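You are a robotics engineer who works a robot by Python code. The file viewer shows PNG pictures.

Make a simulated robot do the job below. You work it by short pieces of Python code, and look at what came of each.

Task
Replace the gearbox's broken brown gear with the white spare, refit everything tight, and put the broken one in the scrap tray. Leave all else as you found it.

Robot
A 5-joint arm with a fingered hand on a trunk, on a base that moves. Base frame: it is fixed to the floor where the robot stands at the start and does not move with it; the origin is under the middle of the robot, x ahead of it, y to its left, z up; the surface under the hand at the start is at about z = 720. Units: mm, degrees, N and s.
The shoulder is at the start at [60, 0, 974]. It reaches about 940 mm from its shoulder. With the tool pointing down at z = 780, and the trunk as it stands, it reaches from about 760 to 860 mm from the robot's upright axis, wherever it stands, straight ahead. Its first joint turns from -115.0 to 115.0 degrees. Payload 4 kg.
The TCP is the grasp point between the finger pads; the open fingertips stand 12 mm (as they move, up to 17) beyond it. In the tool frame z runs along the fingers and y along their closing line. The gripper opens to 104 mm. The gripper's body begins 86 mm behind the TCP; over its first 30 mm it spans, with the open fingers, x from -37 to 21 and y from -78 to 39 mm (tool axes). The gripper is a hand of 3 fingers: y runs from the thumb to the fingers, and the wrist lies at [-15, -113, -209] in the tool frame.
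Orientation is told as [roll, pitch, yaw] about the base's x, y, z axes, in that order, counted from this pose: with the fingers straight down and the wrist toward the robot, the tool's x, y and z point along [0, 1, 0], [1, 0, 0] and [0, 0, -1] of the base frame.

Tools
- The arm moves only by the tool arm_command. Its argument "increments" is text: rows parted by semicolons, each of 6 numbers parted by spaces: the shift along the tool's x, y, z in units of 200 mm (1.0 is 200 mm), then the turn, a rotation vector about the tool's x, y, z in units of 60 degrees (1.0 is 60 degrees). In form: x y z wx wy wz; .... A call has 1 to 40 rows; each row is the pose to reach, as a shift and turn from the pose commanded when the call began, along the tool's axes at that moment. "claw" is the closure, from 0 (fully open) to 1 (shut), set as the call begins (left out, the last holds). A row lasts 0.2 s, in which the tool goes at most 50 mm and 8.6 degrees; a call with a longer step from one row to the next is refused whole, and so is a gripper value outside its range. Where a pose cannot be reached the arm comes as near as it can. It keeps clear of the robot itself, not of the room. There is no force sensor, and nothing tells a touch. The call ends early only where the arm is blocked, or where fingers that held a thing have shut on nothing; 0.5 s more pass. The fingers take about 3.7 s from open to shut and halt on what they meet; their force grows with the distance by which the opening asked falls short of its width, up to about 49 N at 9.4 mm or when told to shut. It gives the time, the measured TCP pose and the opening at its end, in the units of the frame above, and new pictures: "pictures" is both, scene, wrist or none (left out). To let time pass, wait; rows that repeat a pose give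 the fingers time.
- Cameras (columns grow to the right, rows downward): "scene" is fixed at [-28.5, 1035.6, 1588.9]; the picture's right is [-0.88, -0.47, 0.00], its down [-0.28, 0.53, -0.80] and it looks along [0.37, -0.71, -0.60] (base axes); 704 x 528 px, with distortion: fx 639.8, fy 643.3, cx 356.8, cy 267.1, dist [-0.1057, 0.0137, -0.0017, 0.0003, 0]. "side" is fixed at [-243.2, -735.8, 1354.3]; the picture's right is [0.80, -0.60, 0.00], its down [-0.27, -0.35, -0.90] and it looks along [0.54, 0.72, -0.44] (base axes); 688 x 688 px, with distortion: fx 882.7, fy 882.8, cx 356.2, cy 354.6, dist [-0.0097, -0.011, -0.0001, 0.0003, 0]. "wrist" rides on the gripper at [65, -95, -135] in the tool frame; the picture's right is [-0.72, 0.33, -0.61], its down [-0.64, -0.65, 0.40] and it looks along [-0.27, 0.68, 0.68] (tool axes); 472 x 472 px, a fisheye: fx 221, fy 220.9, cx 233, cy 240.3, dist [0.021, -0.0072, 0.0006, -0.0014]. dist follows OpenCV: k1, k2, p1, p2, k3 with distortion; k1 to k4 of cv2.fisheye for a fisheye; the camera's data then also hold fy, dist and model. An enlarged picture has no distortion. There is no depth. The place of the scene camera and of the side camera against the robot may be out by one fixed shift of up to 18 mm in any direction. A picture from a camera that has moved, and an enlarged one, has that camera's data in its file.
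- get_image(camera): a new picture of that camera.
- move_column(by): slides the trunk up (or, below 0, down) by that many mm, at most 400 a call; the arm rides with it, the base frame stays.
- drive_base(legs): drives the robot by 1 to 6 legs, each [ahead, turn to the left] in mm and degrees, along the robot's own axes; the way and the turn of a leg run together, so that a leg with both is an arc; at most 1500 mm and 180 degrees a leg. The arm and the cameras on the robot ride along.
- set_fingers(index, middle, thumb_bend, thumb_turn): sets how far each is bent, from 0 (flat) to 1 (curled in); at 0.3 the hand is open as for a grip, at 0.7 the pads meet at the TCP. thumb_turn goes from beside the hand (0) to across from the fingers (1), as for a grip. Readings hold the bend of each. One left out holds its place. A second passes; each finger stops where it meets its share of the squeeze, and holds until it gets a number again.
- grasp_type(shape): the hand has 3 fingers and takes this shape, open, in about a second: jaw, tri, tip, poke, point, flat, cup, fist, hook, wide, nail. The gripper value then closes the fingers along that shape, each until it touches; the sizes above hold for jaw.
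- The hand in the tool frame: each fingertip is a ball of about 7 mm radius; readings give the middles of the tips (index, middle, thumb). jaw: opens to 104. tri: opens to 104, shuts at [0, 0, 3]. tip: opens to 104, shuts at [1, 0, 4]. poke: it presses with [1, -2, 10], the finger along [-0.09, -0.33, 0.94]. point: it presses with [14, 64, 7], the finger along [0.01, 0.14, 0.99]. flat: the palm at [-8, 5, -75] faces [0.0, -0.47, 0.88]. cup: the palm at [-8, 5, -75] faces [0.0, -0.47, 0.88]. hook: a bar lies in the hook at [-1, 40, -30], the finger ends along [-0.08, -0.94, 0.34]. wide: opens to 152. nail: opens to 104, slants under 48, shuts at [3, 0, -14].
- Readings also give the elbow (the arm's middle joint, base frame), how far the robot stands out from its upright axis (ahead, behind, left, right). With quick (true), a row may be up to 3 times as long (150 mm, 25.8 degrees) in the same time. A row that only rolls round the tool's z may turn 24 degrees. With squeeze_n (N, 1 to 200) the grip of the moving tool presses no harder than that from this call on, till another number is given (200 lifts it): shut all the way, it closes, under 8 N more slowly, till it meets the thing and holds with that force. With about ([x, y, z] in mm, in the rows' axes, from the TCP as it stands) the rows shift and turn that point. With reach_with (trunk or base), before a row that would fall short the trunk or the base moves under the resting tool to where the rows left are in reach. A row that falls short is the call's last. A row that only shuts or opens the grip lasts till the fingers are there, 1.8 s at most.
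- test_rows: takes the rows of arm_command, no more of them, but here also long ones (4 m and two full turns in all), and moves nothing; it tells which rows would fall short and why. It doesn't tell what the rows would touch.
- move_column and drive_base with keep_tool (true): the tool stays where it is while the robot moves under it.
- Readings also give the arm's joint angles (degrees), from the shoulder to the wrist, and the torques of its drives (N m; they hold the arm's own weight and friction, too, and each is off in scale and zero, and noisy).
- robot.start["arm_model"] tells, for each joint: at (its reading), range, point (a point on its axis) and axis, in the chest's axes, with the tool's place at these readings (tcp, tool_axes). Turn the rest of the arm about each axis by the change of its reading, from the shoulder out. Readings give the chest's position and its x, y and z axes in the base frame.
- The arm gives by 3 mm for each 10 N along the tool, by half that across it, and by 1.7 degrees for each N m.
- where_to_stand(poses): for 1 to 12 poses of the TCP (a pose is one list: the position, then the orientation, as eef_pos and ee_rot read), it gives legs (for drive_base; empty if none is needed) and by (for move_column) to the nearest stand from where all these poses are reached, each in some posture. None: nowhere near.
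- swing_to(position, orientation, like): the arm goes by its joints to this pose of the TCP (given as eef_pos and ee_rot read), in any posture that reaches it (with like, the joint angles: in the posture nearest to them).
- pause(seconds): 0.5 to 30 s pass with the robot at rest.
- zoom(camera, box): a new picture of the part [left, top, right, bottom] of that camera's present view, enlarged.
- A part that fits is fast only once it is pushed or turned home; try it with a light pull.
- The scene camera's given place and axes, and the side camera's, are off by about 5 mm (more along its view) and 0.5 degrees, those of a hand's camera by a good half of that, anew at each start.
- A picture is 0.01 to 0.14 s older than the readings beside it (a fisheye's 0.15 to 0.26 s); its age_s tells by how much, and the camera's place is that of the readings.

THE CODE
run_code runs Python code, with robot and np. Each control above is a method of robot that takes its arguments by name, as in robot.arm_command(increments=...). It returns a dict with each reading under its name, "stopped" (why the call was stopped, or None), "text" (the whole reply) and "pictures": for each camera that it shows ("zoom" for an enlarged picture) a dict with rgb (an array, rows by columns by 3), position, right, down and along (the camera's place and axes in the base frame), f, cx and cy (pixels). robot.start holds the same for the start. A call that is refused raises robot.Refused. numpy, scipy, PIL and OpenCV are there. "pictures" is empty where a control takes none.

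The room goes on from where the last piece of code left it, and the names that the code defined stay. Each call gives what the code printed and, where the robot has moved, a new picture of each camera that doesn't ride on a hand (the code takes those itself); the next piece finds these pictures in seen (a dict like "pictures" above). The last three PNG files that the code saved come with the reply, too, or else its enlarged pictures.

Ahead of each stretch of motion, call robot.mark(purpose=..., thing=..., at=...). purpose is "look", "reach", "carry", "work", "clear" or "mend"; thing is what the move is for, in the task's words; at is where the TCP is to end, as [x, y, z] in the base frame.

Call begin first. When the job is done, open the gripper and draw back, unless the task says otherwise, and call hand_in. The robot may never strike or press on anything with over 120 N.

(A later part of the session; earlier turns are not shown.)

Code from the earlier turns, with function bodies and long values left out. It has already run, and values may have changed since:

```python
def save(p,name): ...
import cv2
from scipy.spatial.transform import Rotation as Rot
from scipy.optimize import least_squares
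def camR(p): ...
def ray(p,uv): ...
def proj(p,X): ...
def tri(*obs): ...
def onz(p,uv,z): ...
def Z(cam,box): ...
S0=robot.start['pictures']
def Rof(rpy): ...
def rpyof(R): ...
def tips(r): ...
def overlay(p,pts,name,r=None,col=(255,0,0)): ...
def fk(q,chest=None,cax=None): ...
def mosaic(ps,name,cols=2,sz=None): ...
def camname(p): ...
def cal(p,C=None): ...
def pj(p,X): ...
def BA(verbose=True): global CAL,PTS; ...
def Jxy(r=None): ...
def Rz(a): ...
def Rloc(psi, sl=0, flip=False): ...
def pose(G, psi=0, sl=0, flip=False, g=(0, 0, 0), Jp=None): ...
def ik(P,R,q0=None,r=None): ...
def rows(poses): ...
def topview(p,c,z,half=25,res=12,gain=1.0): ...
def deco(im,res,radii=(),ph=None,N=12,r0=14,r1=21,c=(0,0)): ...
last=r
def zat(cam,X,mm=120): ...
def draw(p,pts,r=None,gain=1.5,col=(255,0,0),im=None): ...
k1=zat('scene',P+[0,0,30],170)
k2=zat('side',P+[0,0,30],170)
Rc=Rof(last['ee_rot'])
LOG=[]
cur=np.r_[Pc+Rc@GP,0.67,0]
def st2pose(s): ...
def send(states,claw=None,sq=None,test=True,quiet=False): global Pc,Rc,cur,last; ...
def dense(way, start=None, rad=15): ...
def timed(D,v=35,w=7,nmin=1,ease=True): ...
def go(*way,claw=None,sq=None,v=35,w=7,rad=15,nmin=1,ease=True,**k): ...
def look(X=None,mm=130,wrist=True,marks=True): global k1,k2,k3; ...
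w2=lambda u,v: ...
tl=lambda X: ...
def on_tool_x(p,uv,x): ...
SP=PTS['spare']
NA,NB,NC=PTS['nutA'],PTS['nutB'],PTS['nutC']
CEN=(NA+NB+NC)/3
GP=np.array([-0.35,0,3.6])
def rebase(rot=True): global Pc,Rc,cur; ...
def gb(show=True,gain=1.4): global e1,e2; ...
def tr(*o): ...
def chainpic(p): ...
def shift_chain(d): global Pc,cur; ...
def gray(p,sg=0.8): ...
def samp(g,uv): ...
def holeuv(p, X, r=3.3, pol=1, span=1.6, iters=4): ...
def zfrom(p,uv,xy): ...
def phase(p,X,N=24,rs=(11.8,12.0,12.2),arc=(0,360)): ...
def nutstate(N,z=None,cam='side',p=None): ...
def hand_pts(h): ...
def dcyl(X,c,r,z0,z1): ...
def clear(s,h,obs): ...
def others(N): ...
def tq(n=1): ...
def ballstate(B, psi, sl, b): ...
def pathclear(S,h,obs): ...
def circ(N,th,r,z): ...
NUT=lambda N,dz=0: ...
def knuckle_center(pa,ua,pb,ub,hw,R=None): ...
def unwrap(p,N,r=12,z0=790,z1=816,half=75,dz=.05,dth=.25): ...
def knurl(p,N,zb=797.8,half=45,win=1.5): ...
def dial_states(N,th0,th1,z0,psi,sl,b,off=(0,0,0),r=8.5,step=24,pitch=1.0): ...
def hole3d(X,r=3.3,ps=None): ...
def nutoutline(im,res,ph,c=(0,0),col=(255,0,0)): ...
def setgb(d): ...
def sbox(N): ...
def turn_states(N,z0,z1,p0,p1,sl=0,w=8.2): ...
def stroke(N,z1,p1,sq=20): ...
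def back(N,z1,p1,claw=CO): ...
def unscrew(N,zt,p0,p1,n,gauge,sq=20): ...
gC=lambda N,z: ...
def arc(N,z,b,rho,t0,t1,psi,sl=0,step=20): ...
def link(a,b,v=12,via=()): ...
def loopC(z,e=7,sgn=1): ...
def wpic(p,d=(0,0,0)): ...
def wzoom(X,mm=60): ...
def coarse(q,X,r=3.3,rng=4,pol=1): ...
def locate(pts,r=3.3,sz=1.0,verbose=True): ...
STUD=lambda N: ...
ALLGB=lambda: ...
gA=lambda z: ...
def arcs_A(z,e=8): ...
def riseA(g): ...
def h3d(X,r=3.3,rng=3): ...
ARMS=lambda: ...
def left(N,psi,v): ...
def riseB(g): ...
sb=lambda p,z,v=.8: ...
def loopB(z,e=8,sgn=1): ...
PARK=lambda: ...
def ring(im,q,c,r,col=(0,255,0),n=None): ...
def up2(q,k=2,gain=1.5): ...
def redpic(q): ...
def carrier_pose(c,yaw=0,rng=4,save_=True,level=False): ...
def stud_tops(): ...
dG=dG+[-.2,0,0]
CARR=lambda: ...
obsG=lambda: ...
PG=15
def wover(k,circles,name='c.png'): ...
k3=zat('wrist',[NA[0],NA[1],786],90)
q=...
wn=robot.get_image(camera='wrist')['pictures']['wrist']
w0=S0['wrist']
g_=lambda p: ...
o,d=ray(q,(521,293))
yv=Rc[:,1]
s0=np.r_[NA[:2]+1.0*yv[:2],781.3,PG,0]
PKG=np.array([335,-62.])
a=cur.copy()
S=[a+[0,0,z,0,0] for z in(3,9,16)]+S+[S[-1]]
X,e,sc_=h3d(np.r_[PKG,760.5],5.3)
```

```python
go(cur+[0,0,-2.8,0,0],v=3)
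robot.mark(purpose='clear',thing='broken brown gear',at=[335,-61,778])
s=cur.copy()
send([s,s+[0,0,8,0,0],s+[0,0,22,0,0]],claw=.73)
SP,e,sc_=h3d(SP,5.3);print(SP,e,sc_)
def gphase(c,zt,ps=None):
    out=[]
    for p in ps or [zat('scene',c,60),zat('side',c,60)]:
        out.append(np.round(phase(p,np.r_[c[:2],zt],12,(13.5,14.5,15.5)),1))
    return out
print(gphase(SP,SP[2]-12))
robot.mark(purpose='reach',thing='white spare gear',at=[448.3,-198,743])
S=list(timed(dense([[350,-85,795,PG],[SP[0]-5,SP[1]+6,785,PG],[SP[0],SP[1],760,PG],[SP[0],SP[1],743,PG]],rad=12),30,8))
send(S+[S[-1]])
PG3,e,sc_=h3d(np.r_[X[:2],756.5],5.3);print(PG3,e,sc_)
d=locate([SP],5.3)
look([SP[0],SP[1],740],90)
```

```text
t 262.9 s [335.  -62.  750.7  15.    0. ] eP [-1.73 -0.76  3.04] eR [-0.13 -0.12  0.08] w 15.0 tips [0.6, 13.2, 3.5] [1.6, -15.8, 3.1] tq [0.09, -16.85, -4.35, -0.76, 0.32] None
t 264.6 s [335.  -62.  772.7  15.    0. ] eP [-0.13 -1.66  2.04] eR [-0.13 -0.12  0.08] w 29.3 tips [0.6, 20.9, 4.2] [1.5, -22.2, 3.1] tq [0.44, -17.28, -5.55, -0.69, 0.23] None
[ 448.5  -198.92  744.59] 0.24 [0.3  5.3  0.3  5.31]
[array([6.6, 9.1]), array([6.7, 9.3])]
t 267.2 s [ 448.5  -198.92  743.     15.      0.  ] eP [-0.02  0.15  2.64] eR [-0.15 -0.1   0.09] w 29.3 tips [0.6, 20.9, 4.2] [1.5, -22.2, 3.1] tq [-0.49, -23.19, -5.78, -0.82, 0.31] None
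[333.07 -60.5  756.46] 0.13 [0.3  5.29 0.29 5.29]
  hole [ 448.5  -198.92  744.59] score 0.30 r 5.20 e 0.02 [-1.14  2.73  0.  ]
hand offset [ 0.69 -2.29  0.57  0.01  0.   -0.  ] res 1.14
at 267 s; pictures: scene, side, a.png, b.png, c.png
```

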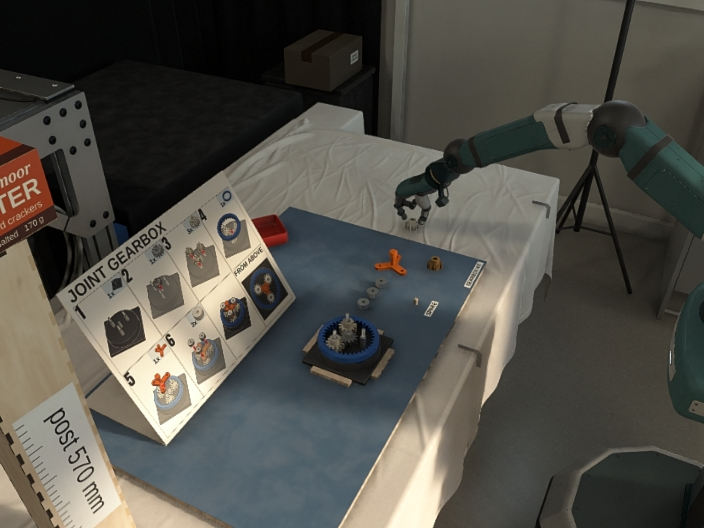

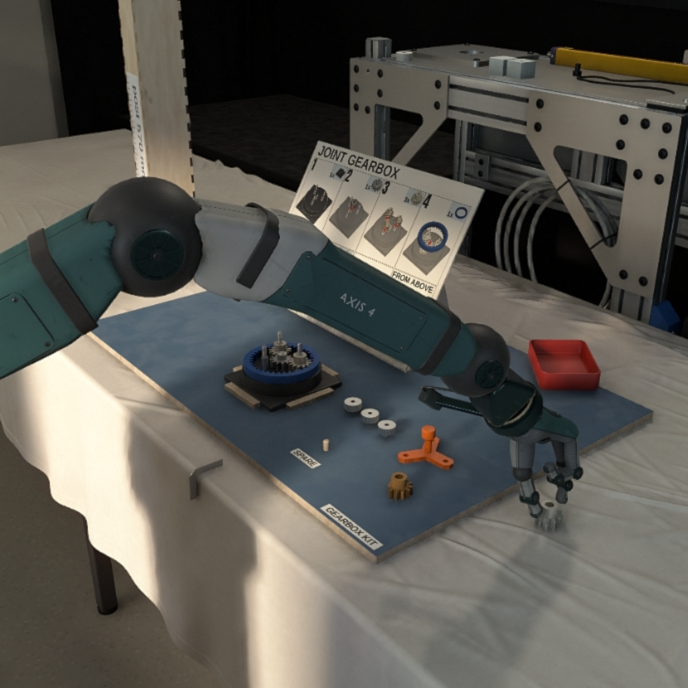

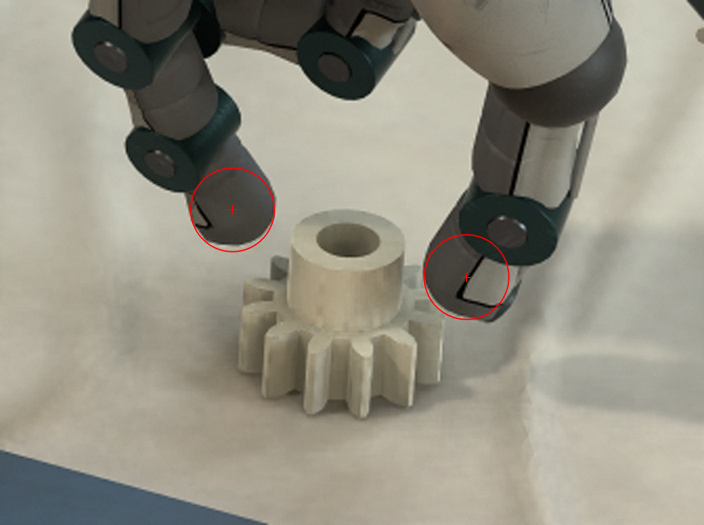

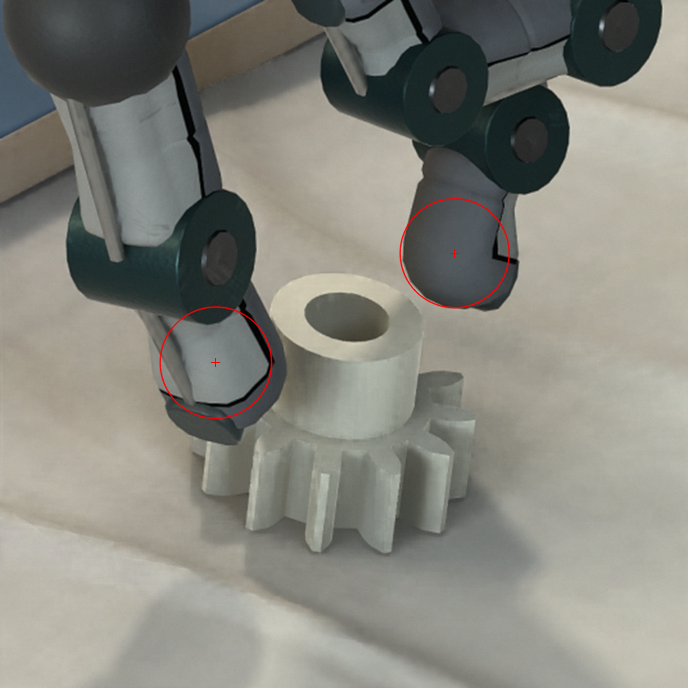

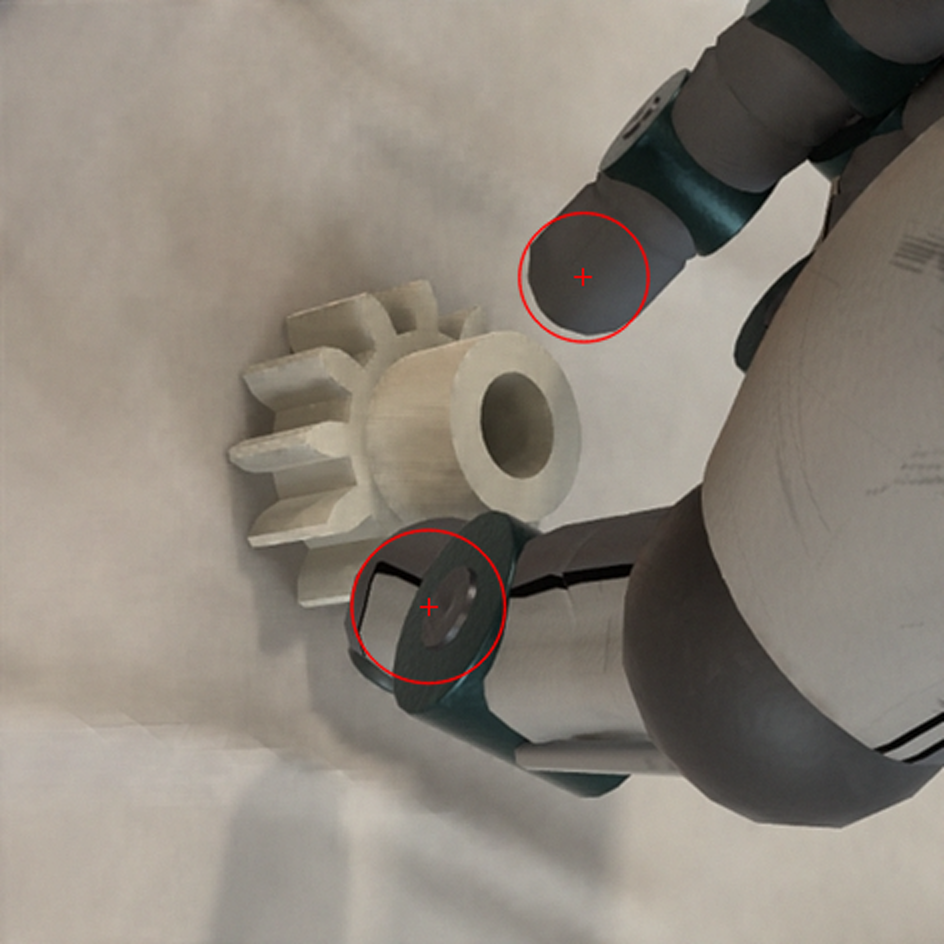

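```python
Xi=tr((k1,(235,205)),(k2,(456,254)));Xt=tr((k1,(469,273)),(k2,(222,360)));print(Xi,Xt,(Xi+Xt)/2-cur[:3],Rc@(np.array([0,-.65,3.5])-GP))
def locz(X,dz,r=3.3):
    p=wzoom(X);q=wpic(p,np.array([0,0,dz]));X1,sc=coarse(q,np.array(X,float),r);uv,rr,e=holeuv(q,X1,r,span=.8)
    d=X-onz(q,uv,X[2]);d[2]=dz;print('wrist offset',d,'r %.2f sc %.2f'%(rr,sc));return d
locz(SP,2.6,5.3)
print([ (round(l['s'][2]),round(float(l['r']['eef_pos'][2]-l['P'][2]),1)) for l in LOG[-22:]])
```

```text
[ 469.09 -198.87  745.35] [ 426.33 -197.37  746.26] [-0.79  0.79  2.8 ] [-0.64  0.37  0.03]
wrist offset [-0.9  -0.77  2.6 ] r 5.31 sc 0.30
[(810, -0.7), (810, 0.9), (811, 0.0), (811, 1.0), (812, 0.0), (805, -0.2), (810, 1.2), (746, 2.3), (740, 2.4), (762, 0.3), (822, 0.5), (842, 1.9), (770, 0.1), (765, 1.9), (787, 2.3), (786, 0.4), (781, 1.9), (796, 0.5), (754, 0.1), (751, 3.0), (773, 2.0), (743, 2.6)]
at 267 s; pictures: 612_zoom.png
```

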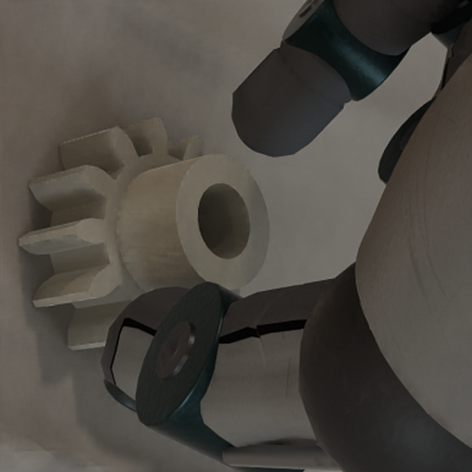

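```python
shift_chain([-.4,0,1.2])
s0=np.r_[SP[0]+1.0,SP[1]-.3,739.9-1.5,PG,0]
go(s0,v=3)
robot.mark(purpose='carry',thing='white spare gear',at=[346,265,785])
send([s0,s0+[0,0,2,0,0],s0+[0,0,6,0,0]],claw=1,sq=14)
X,e,sc_=h3d(SP+[0,0,6],5.3);print(X-SP,e,sc_)
assert X[2]-SP[2]>3.5 and 10<last['grip_width']<20
h=np.r_[NA[:2]+[.8,.6],829,PG,0]
S=list(timed(dense([[s0[0],s0[1],790,PG],[430,-120,830,PG],[h[0]+2,h[1]-25,845,PG],h+[0,0,10,0,0],h],rad=20),32,7))
send(S+[S[-1]]*2)
look([NA[0],NA[1],815],90)
X,e,sc_=h3d(np.r_[NA[:2],834],5.3);print(X-NA,e,sc_)
```

```text
t 268.5 s [ 449.5  -199.22  738.4    15.      0.  ] eP [-0.92 -1.35  0.94] eR [-0.25 -0.1   0.09] w 29.3 tips [0.6, 20.9, 4.2] [1.5, -22.2, 3.1] tq [-0.4, -22.63, -6.21, -0.84, 0.25] None
t 270.4 s [ 449.5  -199.22  744.4    15.      0.  ] eP [-0.82  0.05 -0.66] eR [-0.25 -0.1   0.09] w 12.4 tips [1.3, 12.6, 4.2] [-0.4, -15.6, 3.7] tq [0.11, -22.77, -5.94, -0.78, 0.39] None
[-0.54  0.21  5.42] 0.24 [0.3  5.11 0.21 5.42]
t 274.8 s [346.5  264.65 829.    15.     0.  ] eP [-1.13  1.21 -0.36] eR [-0.18 -0.02  0.05] w 12.5 tips [1.3, 12.6, 4.2] [-0.4, -15.6, 3.7] tq [-0.36, -19.54, -5.96, -0.85, 0.32] None
[-1.01  1.31 24.51] 0.08 [0.29 5.16 0.14 5.47]
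at 275 s; pictures: scene, side, a.png, b.png, c.png
```

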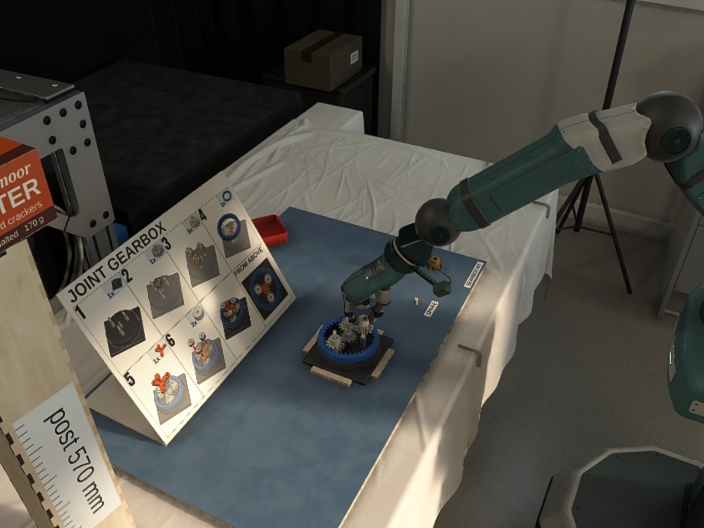

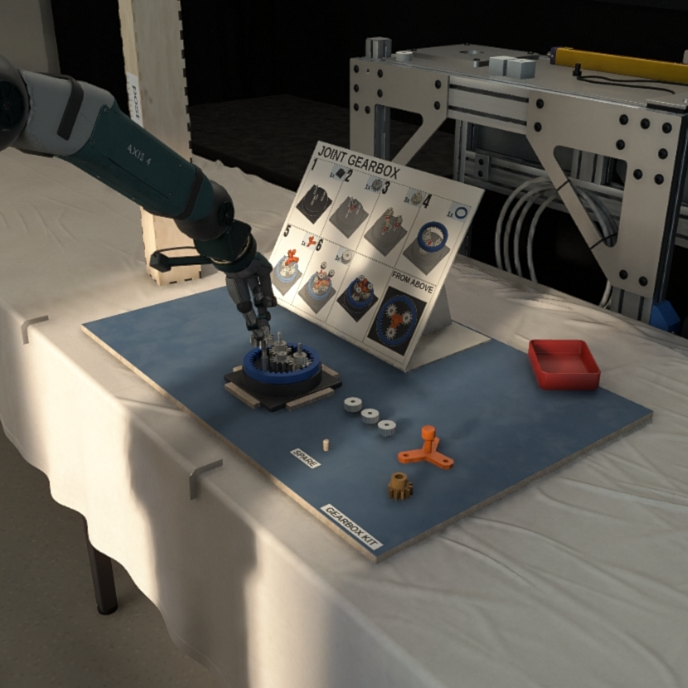

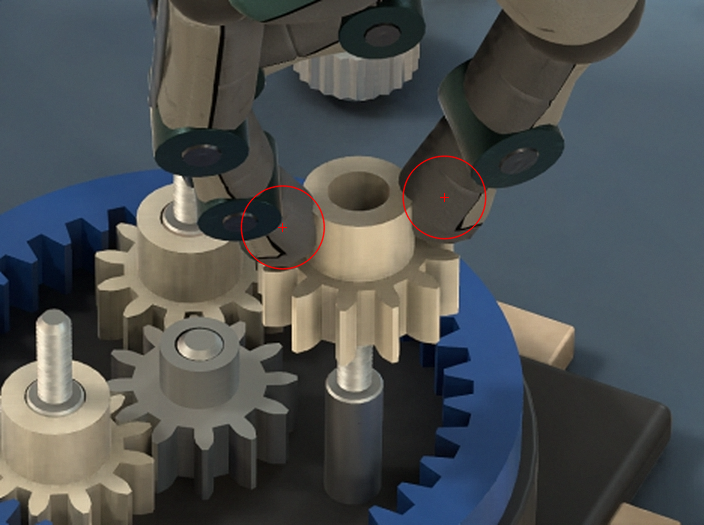

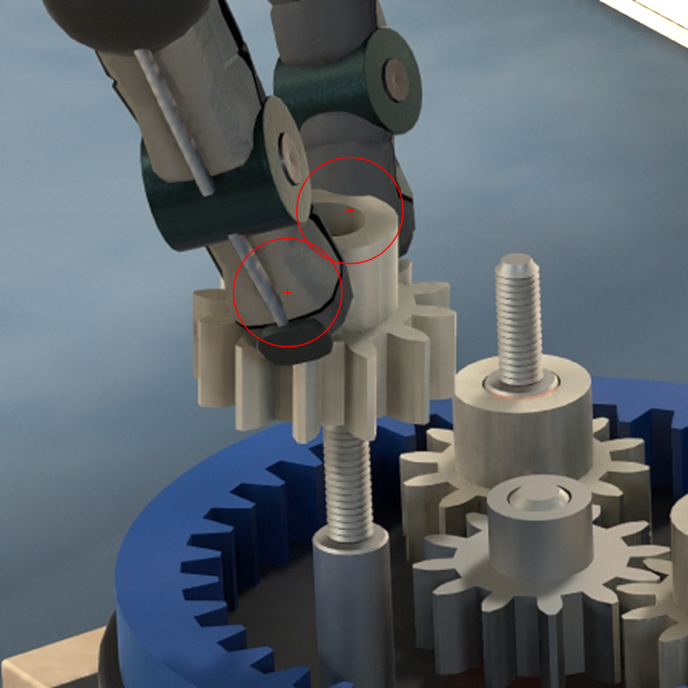

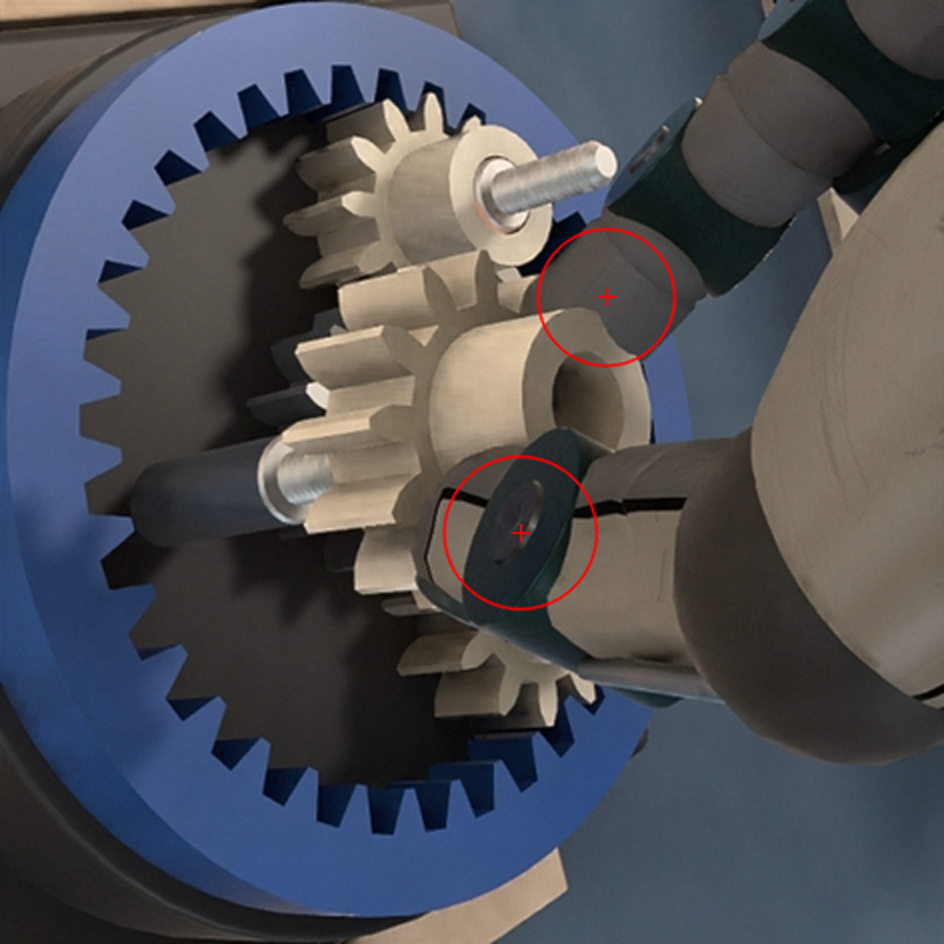

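```python
def gear_outline():
    pr=[(11.9,-8.2),(14,-7.6),(15,-6.5),(16.3,-4.4),(17.5,-1.6),(17.5,1.6),(16.3,4.4),(15,6.5),(14,7.6),(11.9,8.2)]
    return np.array([[r*np.cos(np.radians(a+30*k)),r*np.sin(np.radians(a+30*k)),0] for k in range(12) for r,a in pr])
GO=gear_outline()
def gR(x): return Rot.from_rotvec(np.radians([x[3],x[4],0])).as_matrix()@Rz(x[5])
def gear_draw(p,x,k=2,crop=None):
    q=up2(cal(p),k);im=q['rgb'];R=gR(x)
    f=lambda P:np.round(pj(q,x[:3]+P@R.T)*16).astype(np.int32)
    cv2.polylines(im,[f(GO+[0,0,-12])],True,(0,255,0),1,cv2.LINE_AA,4);cv2.polylines(im,[f(GO+[0,0,-24])],True,(255,0,0),1,cv2.LINE_AA,4)
    th=np.radians(np.arange(0,360,5));C=np.c_[np.cos(th),np.sin(th),0*th]
    for r in(5.3,9.5): cv2.polylines(im,[f(r*C)],True,(0,255,0),1,cv2.LINE_AA,4)
    u=pj(q,x[:3]-[0,0,12])[0].astype(int);return im[max(u[1]-340,0):u[1]+340,max(u[0]-340,0):u[0]+340]
def gear_fit(x0,tipobs,holes):
    TP=np.array([[17.5*np.cos(np.radians(30*k)),17.5*np.sin(np.radians(30*k)),-24] for k in range(12)]);x=np.array(x0,float)
    for it in range(3):
        idx=[np.argmin(np.linalg.norm(pj(cal(p),x[:3]+TP@gR(x).T)-uv,axis=1)) for p,uv in tipobs]
        f=lambda x:np.concatenate([pj(cal(p),x[:3]+gR(x)@TP[i])[0]-uv for (p,uv),i in zip(tipobs,idx)]+[w*(pj(cal(p),x[:3])[0]-uv) for p,uv,w in holes])
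        s=least_squares(f,x,loss='soft_l1');x=s.x
    print('gear',x,'bottom-NA',(x[:3]+gR(x)@[0,0,-24]-NA)[:2],'res',np.abs(s.fun).max().round(1));return x
tipobs=[(k1,u) for u in[(270,326),(300,350),(346,366),(393,363),(434,344)]]+[(k2,u) for u in[(200,405),(240,430),(302,443),(368,441),(426,422)]]
gx=gear_fit(np.r_[X,0,0,16],tipobs,[(k1,holeuv(k1,X,5.3,span=.8)[0],2),(k2,holeuv(k2,X,5.3,span=.8)[0],1)])
mosaic([gear_draw(k1,gx),gear_draw(k2,gx)],'a.png')
o1=zat('scene',np.r_[CEN[:2],775],115);o2=zat('side',np.r_[CEN[:2],775],115)
print('sun',gphase(CEN,774.4,[o1,o2]),'B',gphase(NB,774.4,[o1,o2]),'C',gphase(NC,774.4,[o1,o2]))
print('ring teeth',[phase(p,np.r_[CEN[:2],774.4],36,(44,45,46),(130,230)) for p in(o1,o2)])
print(tr((k1,(354,386)),(k2,(351,537)))-NA)
```

```text
gear [344.74 265.41 832.39   1.93   1.92  18.82] bottom-NA [-1.76  2.16] res 6.9
sun [array([1.7, 8.9]), array([ 1.9, 10.6])] B [array([16.8,  8.3]), array([16.8,  9.7])] C [array([17.5,  6.2]), array([16.2,  9.3])]
ring teeth [(np.float64(1.2063807767614088), np.float64(9.210158750678824)), (np.float64(1.4611801435172322), np.float64(8.996402102216807))]
[ -0.04   0.19 -21.49]
at 275 s; pictures: a.png
```

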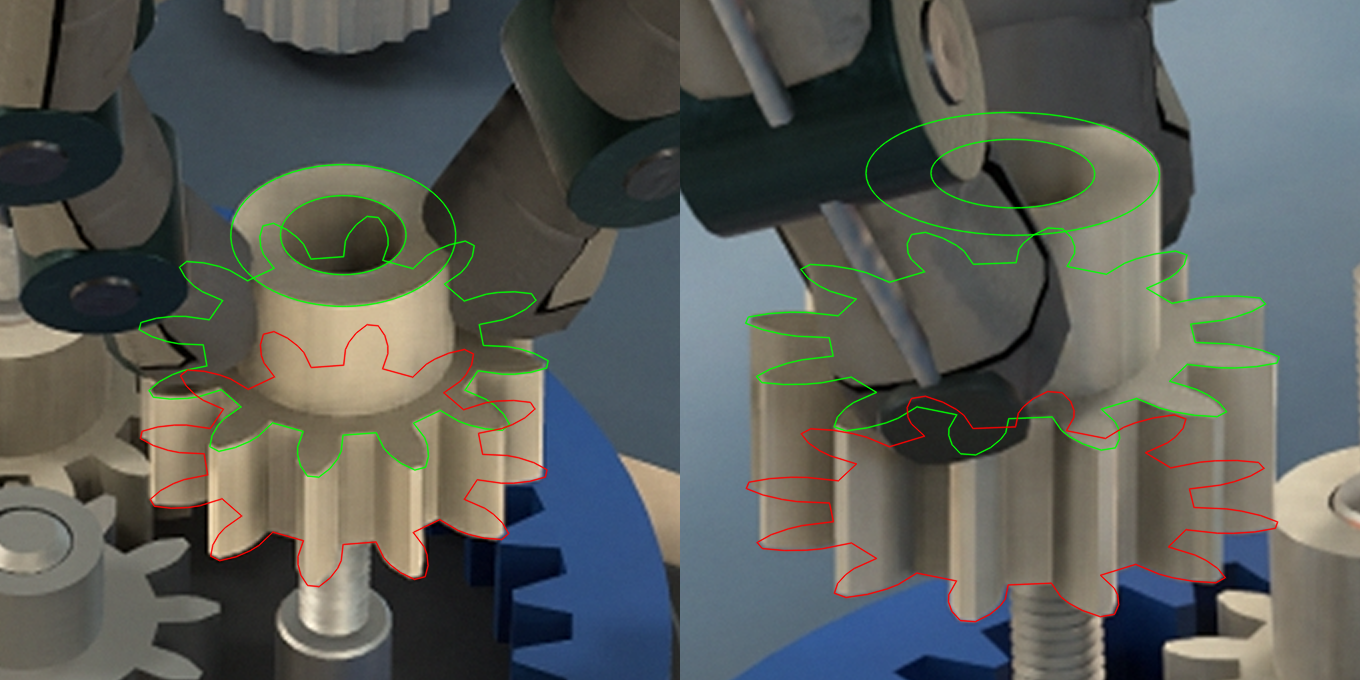

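```python
dG=dG+[-.04,.15,0];setgb(dG)
a=cur+[1.7,-2.0,0,0,0]
send([cur+[1,-1.2,0,0,0],a+[0,0,-1,0,0]]+[a+[0,0,-z,0,0] for z in(4,9,14,17.5,19.5,20,20)])
look([NA[0],NA[1],795],90)
X,e,sc_=h3d(gx[:3]+[1.7,-2,-20],5.3);print(X-NA,e,sc_)
gx[:3]=X;print((gx[:3]+gR(gx)@[0,0,-24]-NA)[:2])
mosaic([gear_draw(k1,gx),gear_draw(k2,gx)],'a.png')
```

```text
t 276.9 s [348.2  262.65 809.    15.     0.  ] eP [-0.44  0.11 -0.76] eR [-0.2  -0.16  0.17] w 12.5 tips [1.3, 12.6, 4.2] [1.1, -15.1, 2.6] tq [-0.1, -19.7, -6.17, -0.77, 0.32] None
[ 0.52 -1.1   4.55] 0.14 [0.29 5.14 0.15 5.55]
[-0.28 -0.29]
at 277 s; pictures: scene, side, b.png, c.png, a.png
```

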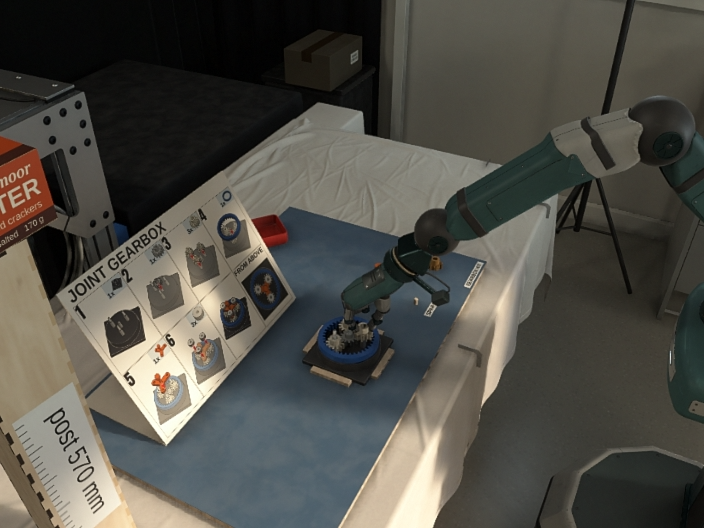

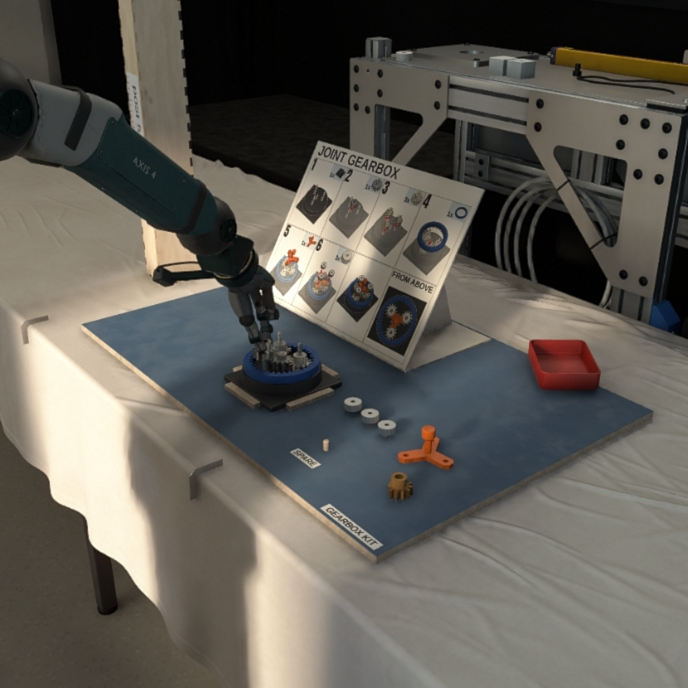

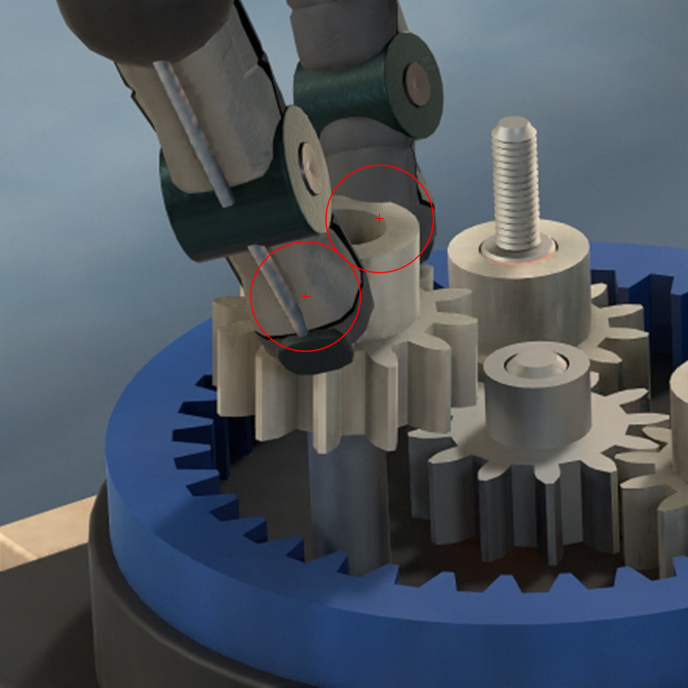

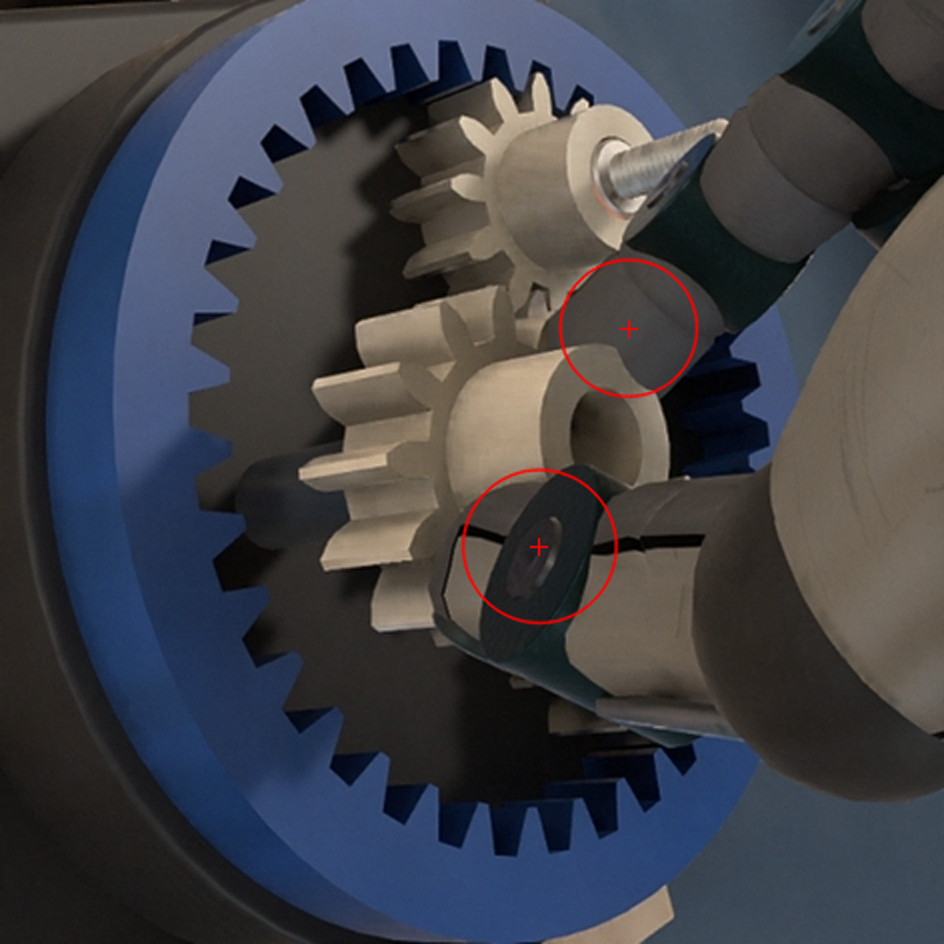

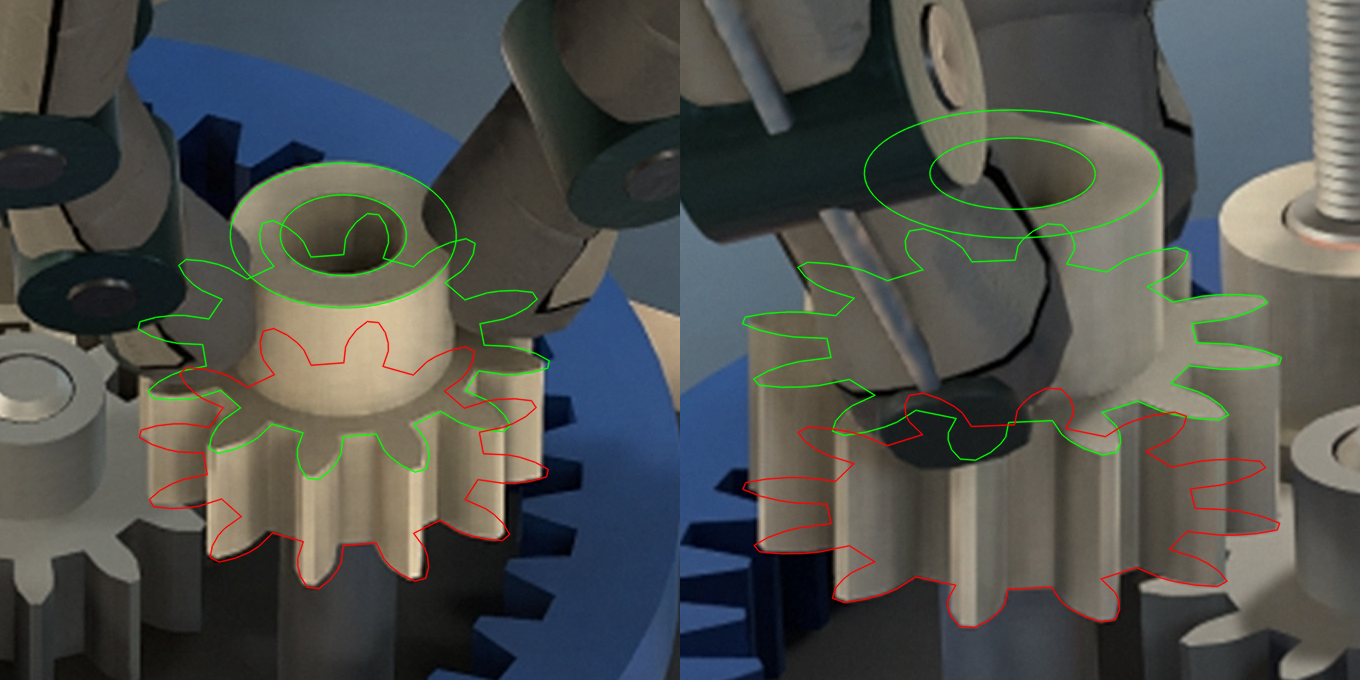

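```python
a=cur.copy()
send([a+d for d in([.25,.25,-1,0,0],[.25,.25,-3,0,0],[.1,.4,-5.5,0,0],[-.1,.6,-8,-.5,0],[-.3,.8,-10.3,-1.5,0],[-.4,.9,-11.7,-2.5,0],[-.4,.9,-12,-2.7,0],[-.4,.9,-12,-2.7,0])])
look([NA[0],NA[1],785],90)
X,e,sc_=h3d(np.r_[NA[:2],800.3],5.3,1);print(X-NA,X[2],e,sc_)
print('phase',[phase(p,np.r_[NA[:2],X[2]-12],12,(13.5,14.5,15.5),arc_) for p,arc_ in((k1,(60,190)),(k2,(270,390)))])
gx=np.r_[X,0,0,16.2]
mosaic([gear_draw(k1,gx),gear_draw(k2,gx)],'a.png')
```

```text
t 278.6 s [347.8  263.55 797.    12.3    0.  ] eP [-0.85 -1.41 -0.19] eR [ 0.06 -0.33 -0.01] w 12.5 tips [1.3, 12.6, 4.2] [1.1, -15.1, 2.6] tq [-0.5, -19.56, -6.14, -0.89, 0.46] None
[ 1.62 -2.17 -7.71] 800.0863702061214 0.98 [0.21 5.23 0.13 5.31]
phase [(np.float64(17.052367913991695), np.float64(5.906075599366112)), (np.float64(15.03797930901497), np.float64(6.556496021714376))]
at 279 s; pictures: scene, side, b.png, c.png, a.png
```

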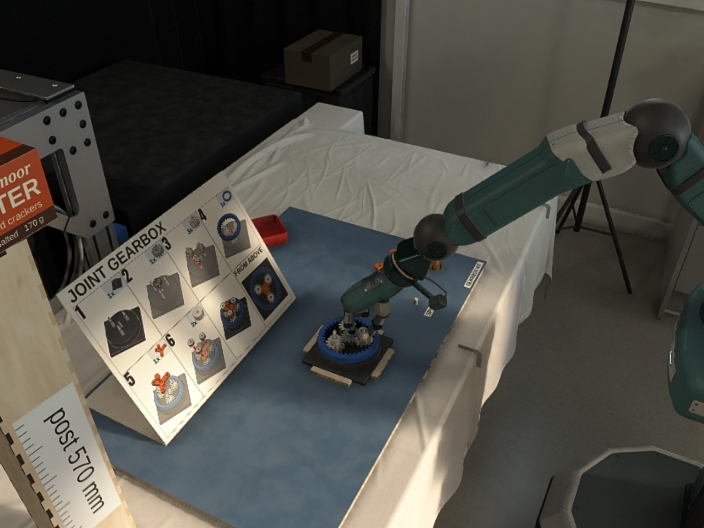

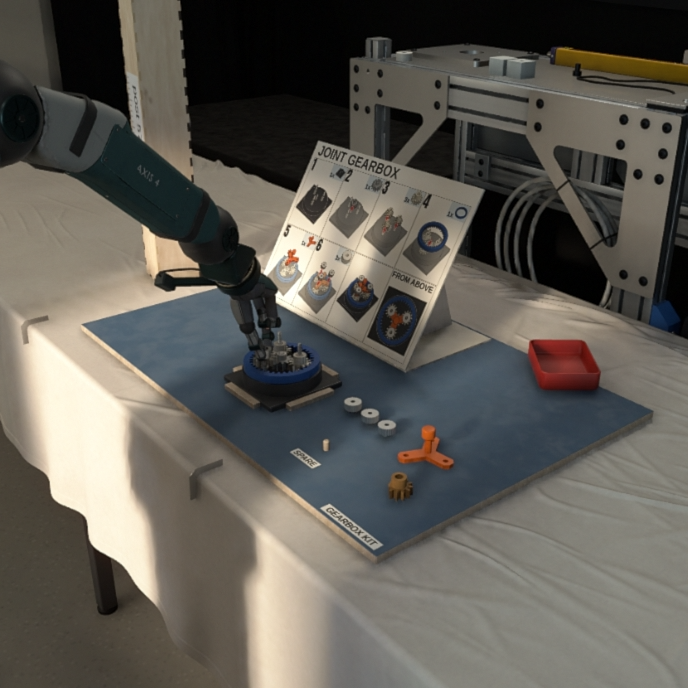

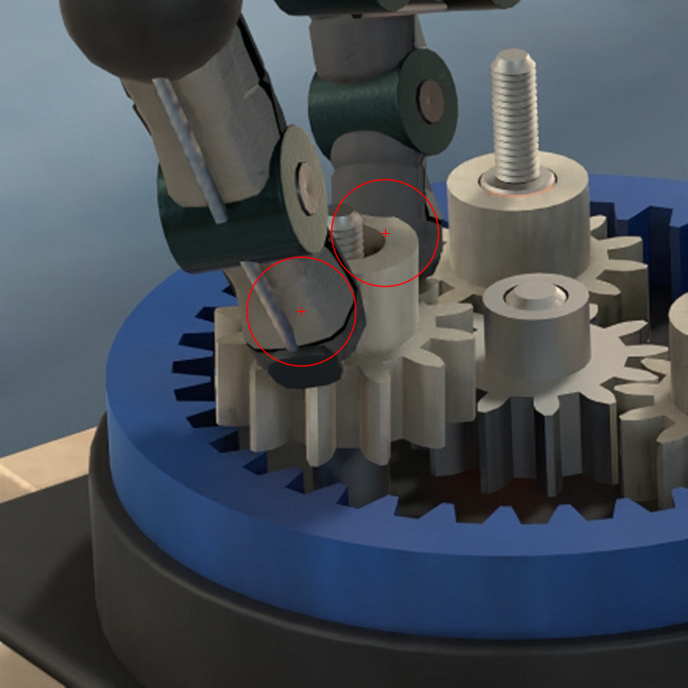

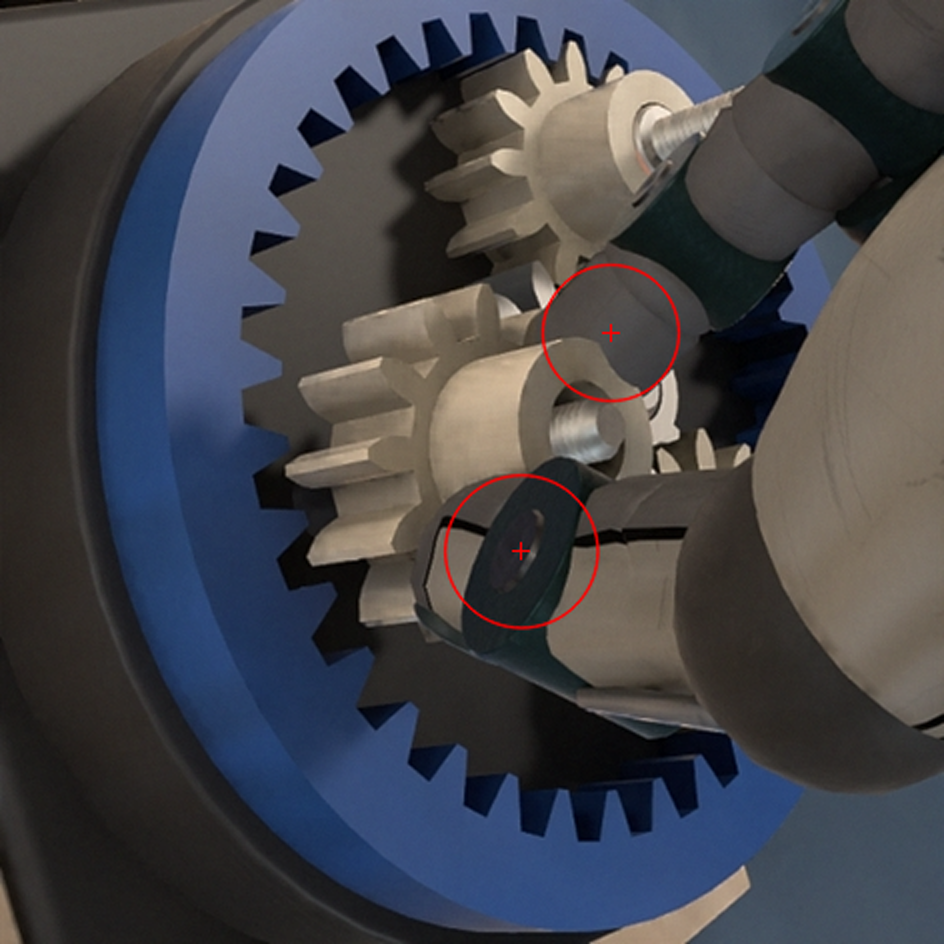

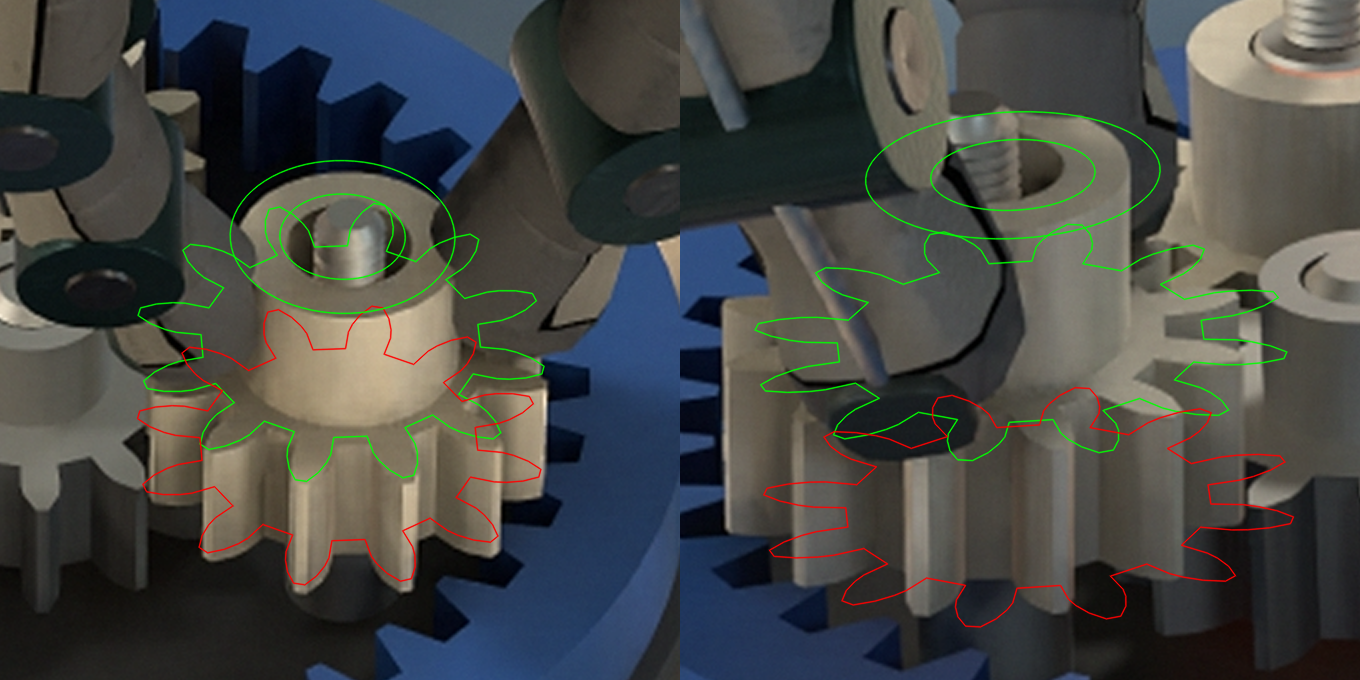

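```python
def uncrop(p,x,uv):
    q=up2(cal(p));u=pj(q,x[:3]-[0,0,12])[0].astype(int);return w2(uv[0]+max(u[0]-340,0),uv[1]+max(u[1]-340,0))
tipobs=[(k1,uncrop(k1,gx,u)) for u in[(152,502),(208,560),(301,592),(410,592),(498,554),(544,494)]]+[(k2,u) for u in[(218,423),(254,450),(314,466),(381,464),(442,446)]]
gx=gear_fit(np.r_[NA[:2],800.3,1,1,16],tipobs,[(k1,uncrop(k1,gx,(349,243)),2),(k2,uncrop(k2,gx,(982-680,172)),1)])
mosaic([gear_draw(k1,gx),gear_draw(k2,gx)],'a.png')
```

```text
gear [345.91 263.31 800.74   2.3    1.29  14.74] bottom-NA [-0.28  0.08] res 4.1
at 279 s; pictures: a.png
```

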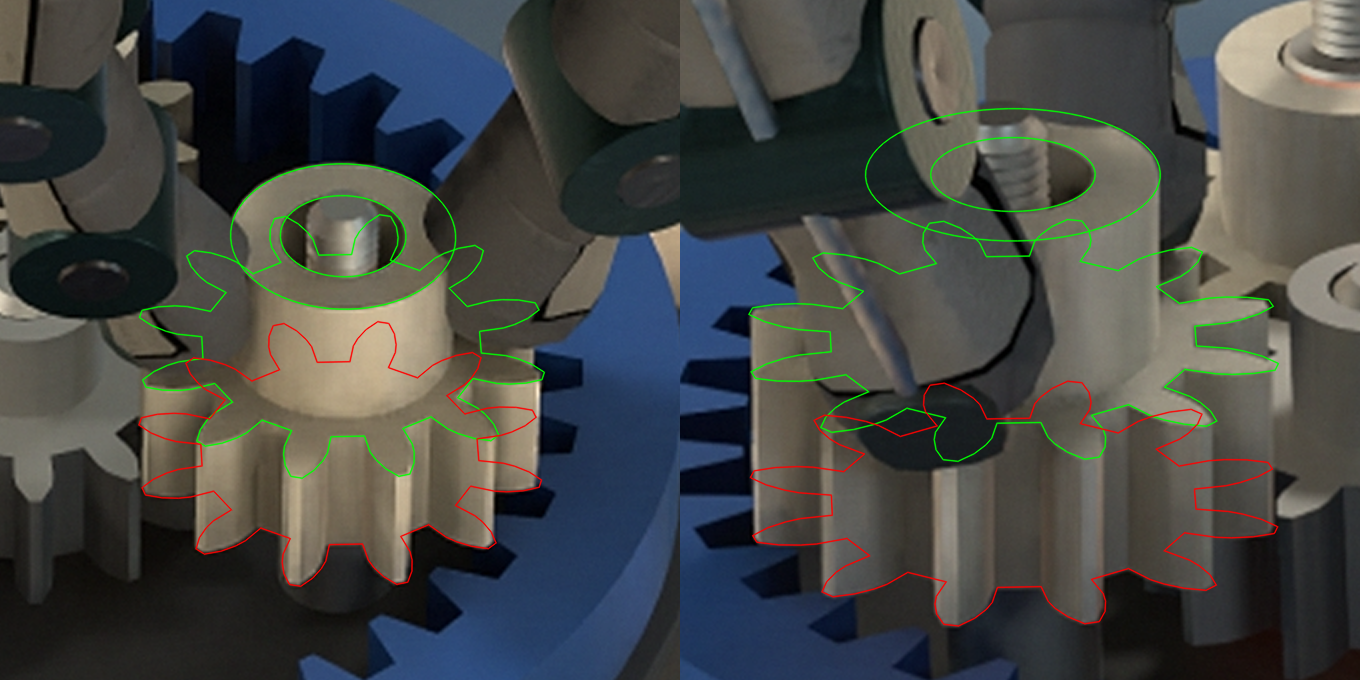

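```python
a=cur+[-.25,.9,0,1.2,0]
send([a+[0,0,-z,0,0] for z in(.3,1.2,2.5,4,5.5,6)])
def geartop(g):
    # height of the hub's top from the scene camera (outer edge of the bore)
    p=zat('scene',np.r_[NA[:2],g],70);q=cal(p);G=gray(q);th=np.radians(np.arange(30,210,5));D=np.c_[np.cos(th),np.sin(th),0*th];zs=np.arange(g-6,g+6,.1)
    P=lambda z:np.r_[NA[:2],z]
    sc=[phase(p,P(z-12),12,(13.5,15,16.3),(60,190))[1]-phase(p,P(z-12),12,(10.5,11),(60,190))[1] for z in zs]
    return zs[np.argmax(sc)]
look([NA[0],NA[1],785],90)
gx=np.r_[NA[:2],794.7,0,0,16.2]
mosaic([gear_draw(k1,gx),gear_draw(k2,gx)],'a.png')
```

```text
t 279.9 s [347.55 264.45 791.    13.5    0.  ] eP [-0.65 -0.55 -0.48] eR [-0.16 -0.25  0.12] w 12.3 tips [1.3, 12.6, 4.2] [1.1, -15.1, 2.6] tq [-1.34, -19.35, -5.71, -0.95, 0.37] None
at 280 s; pictures: scene, side, b.png, c.png, a.png
```

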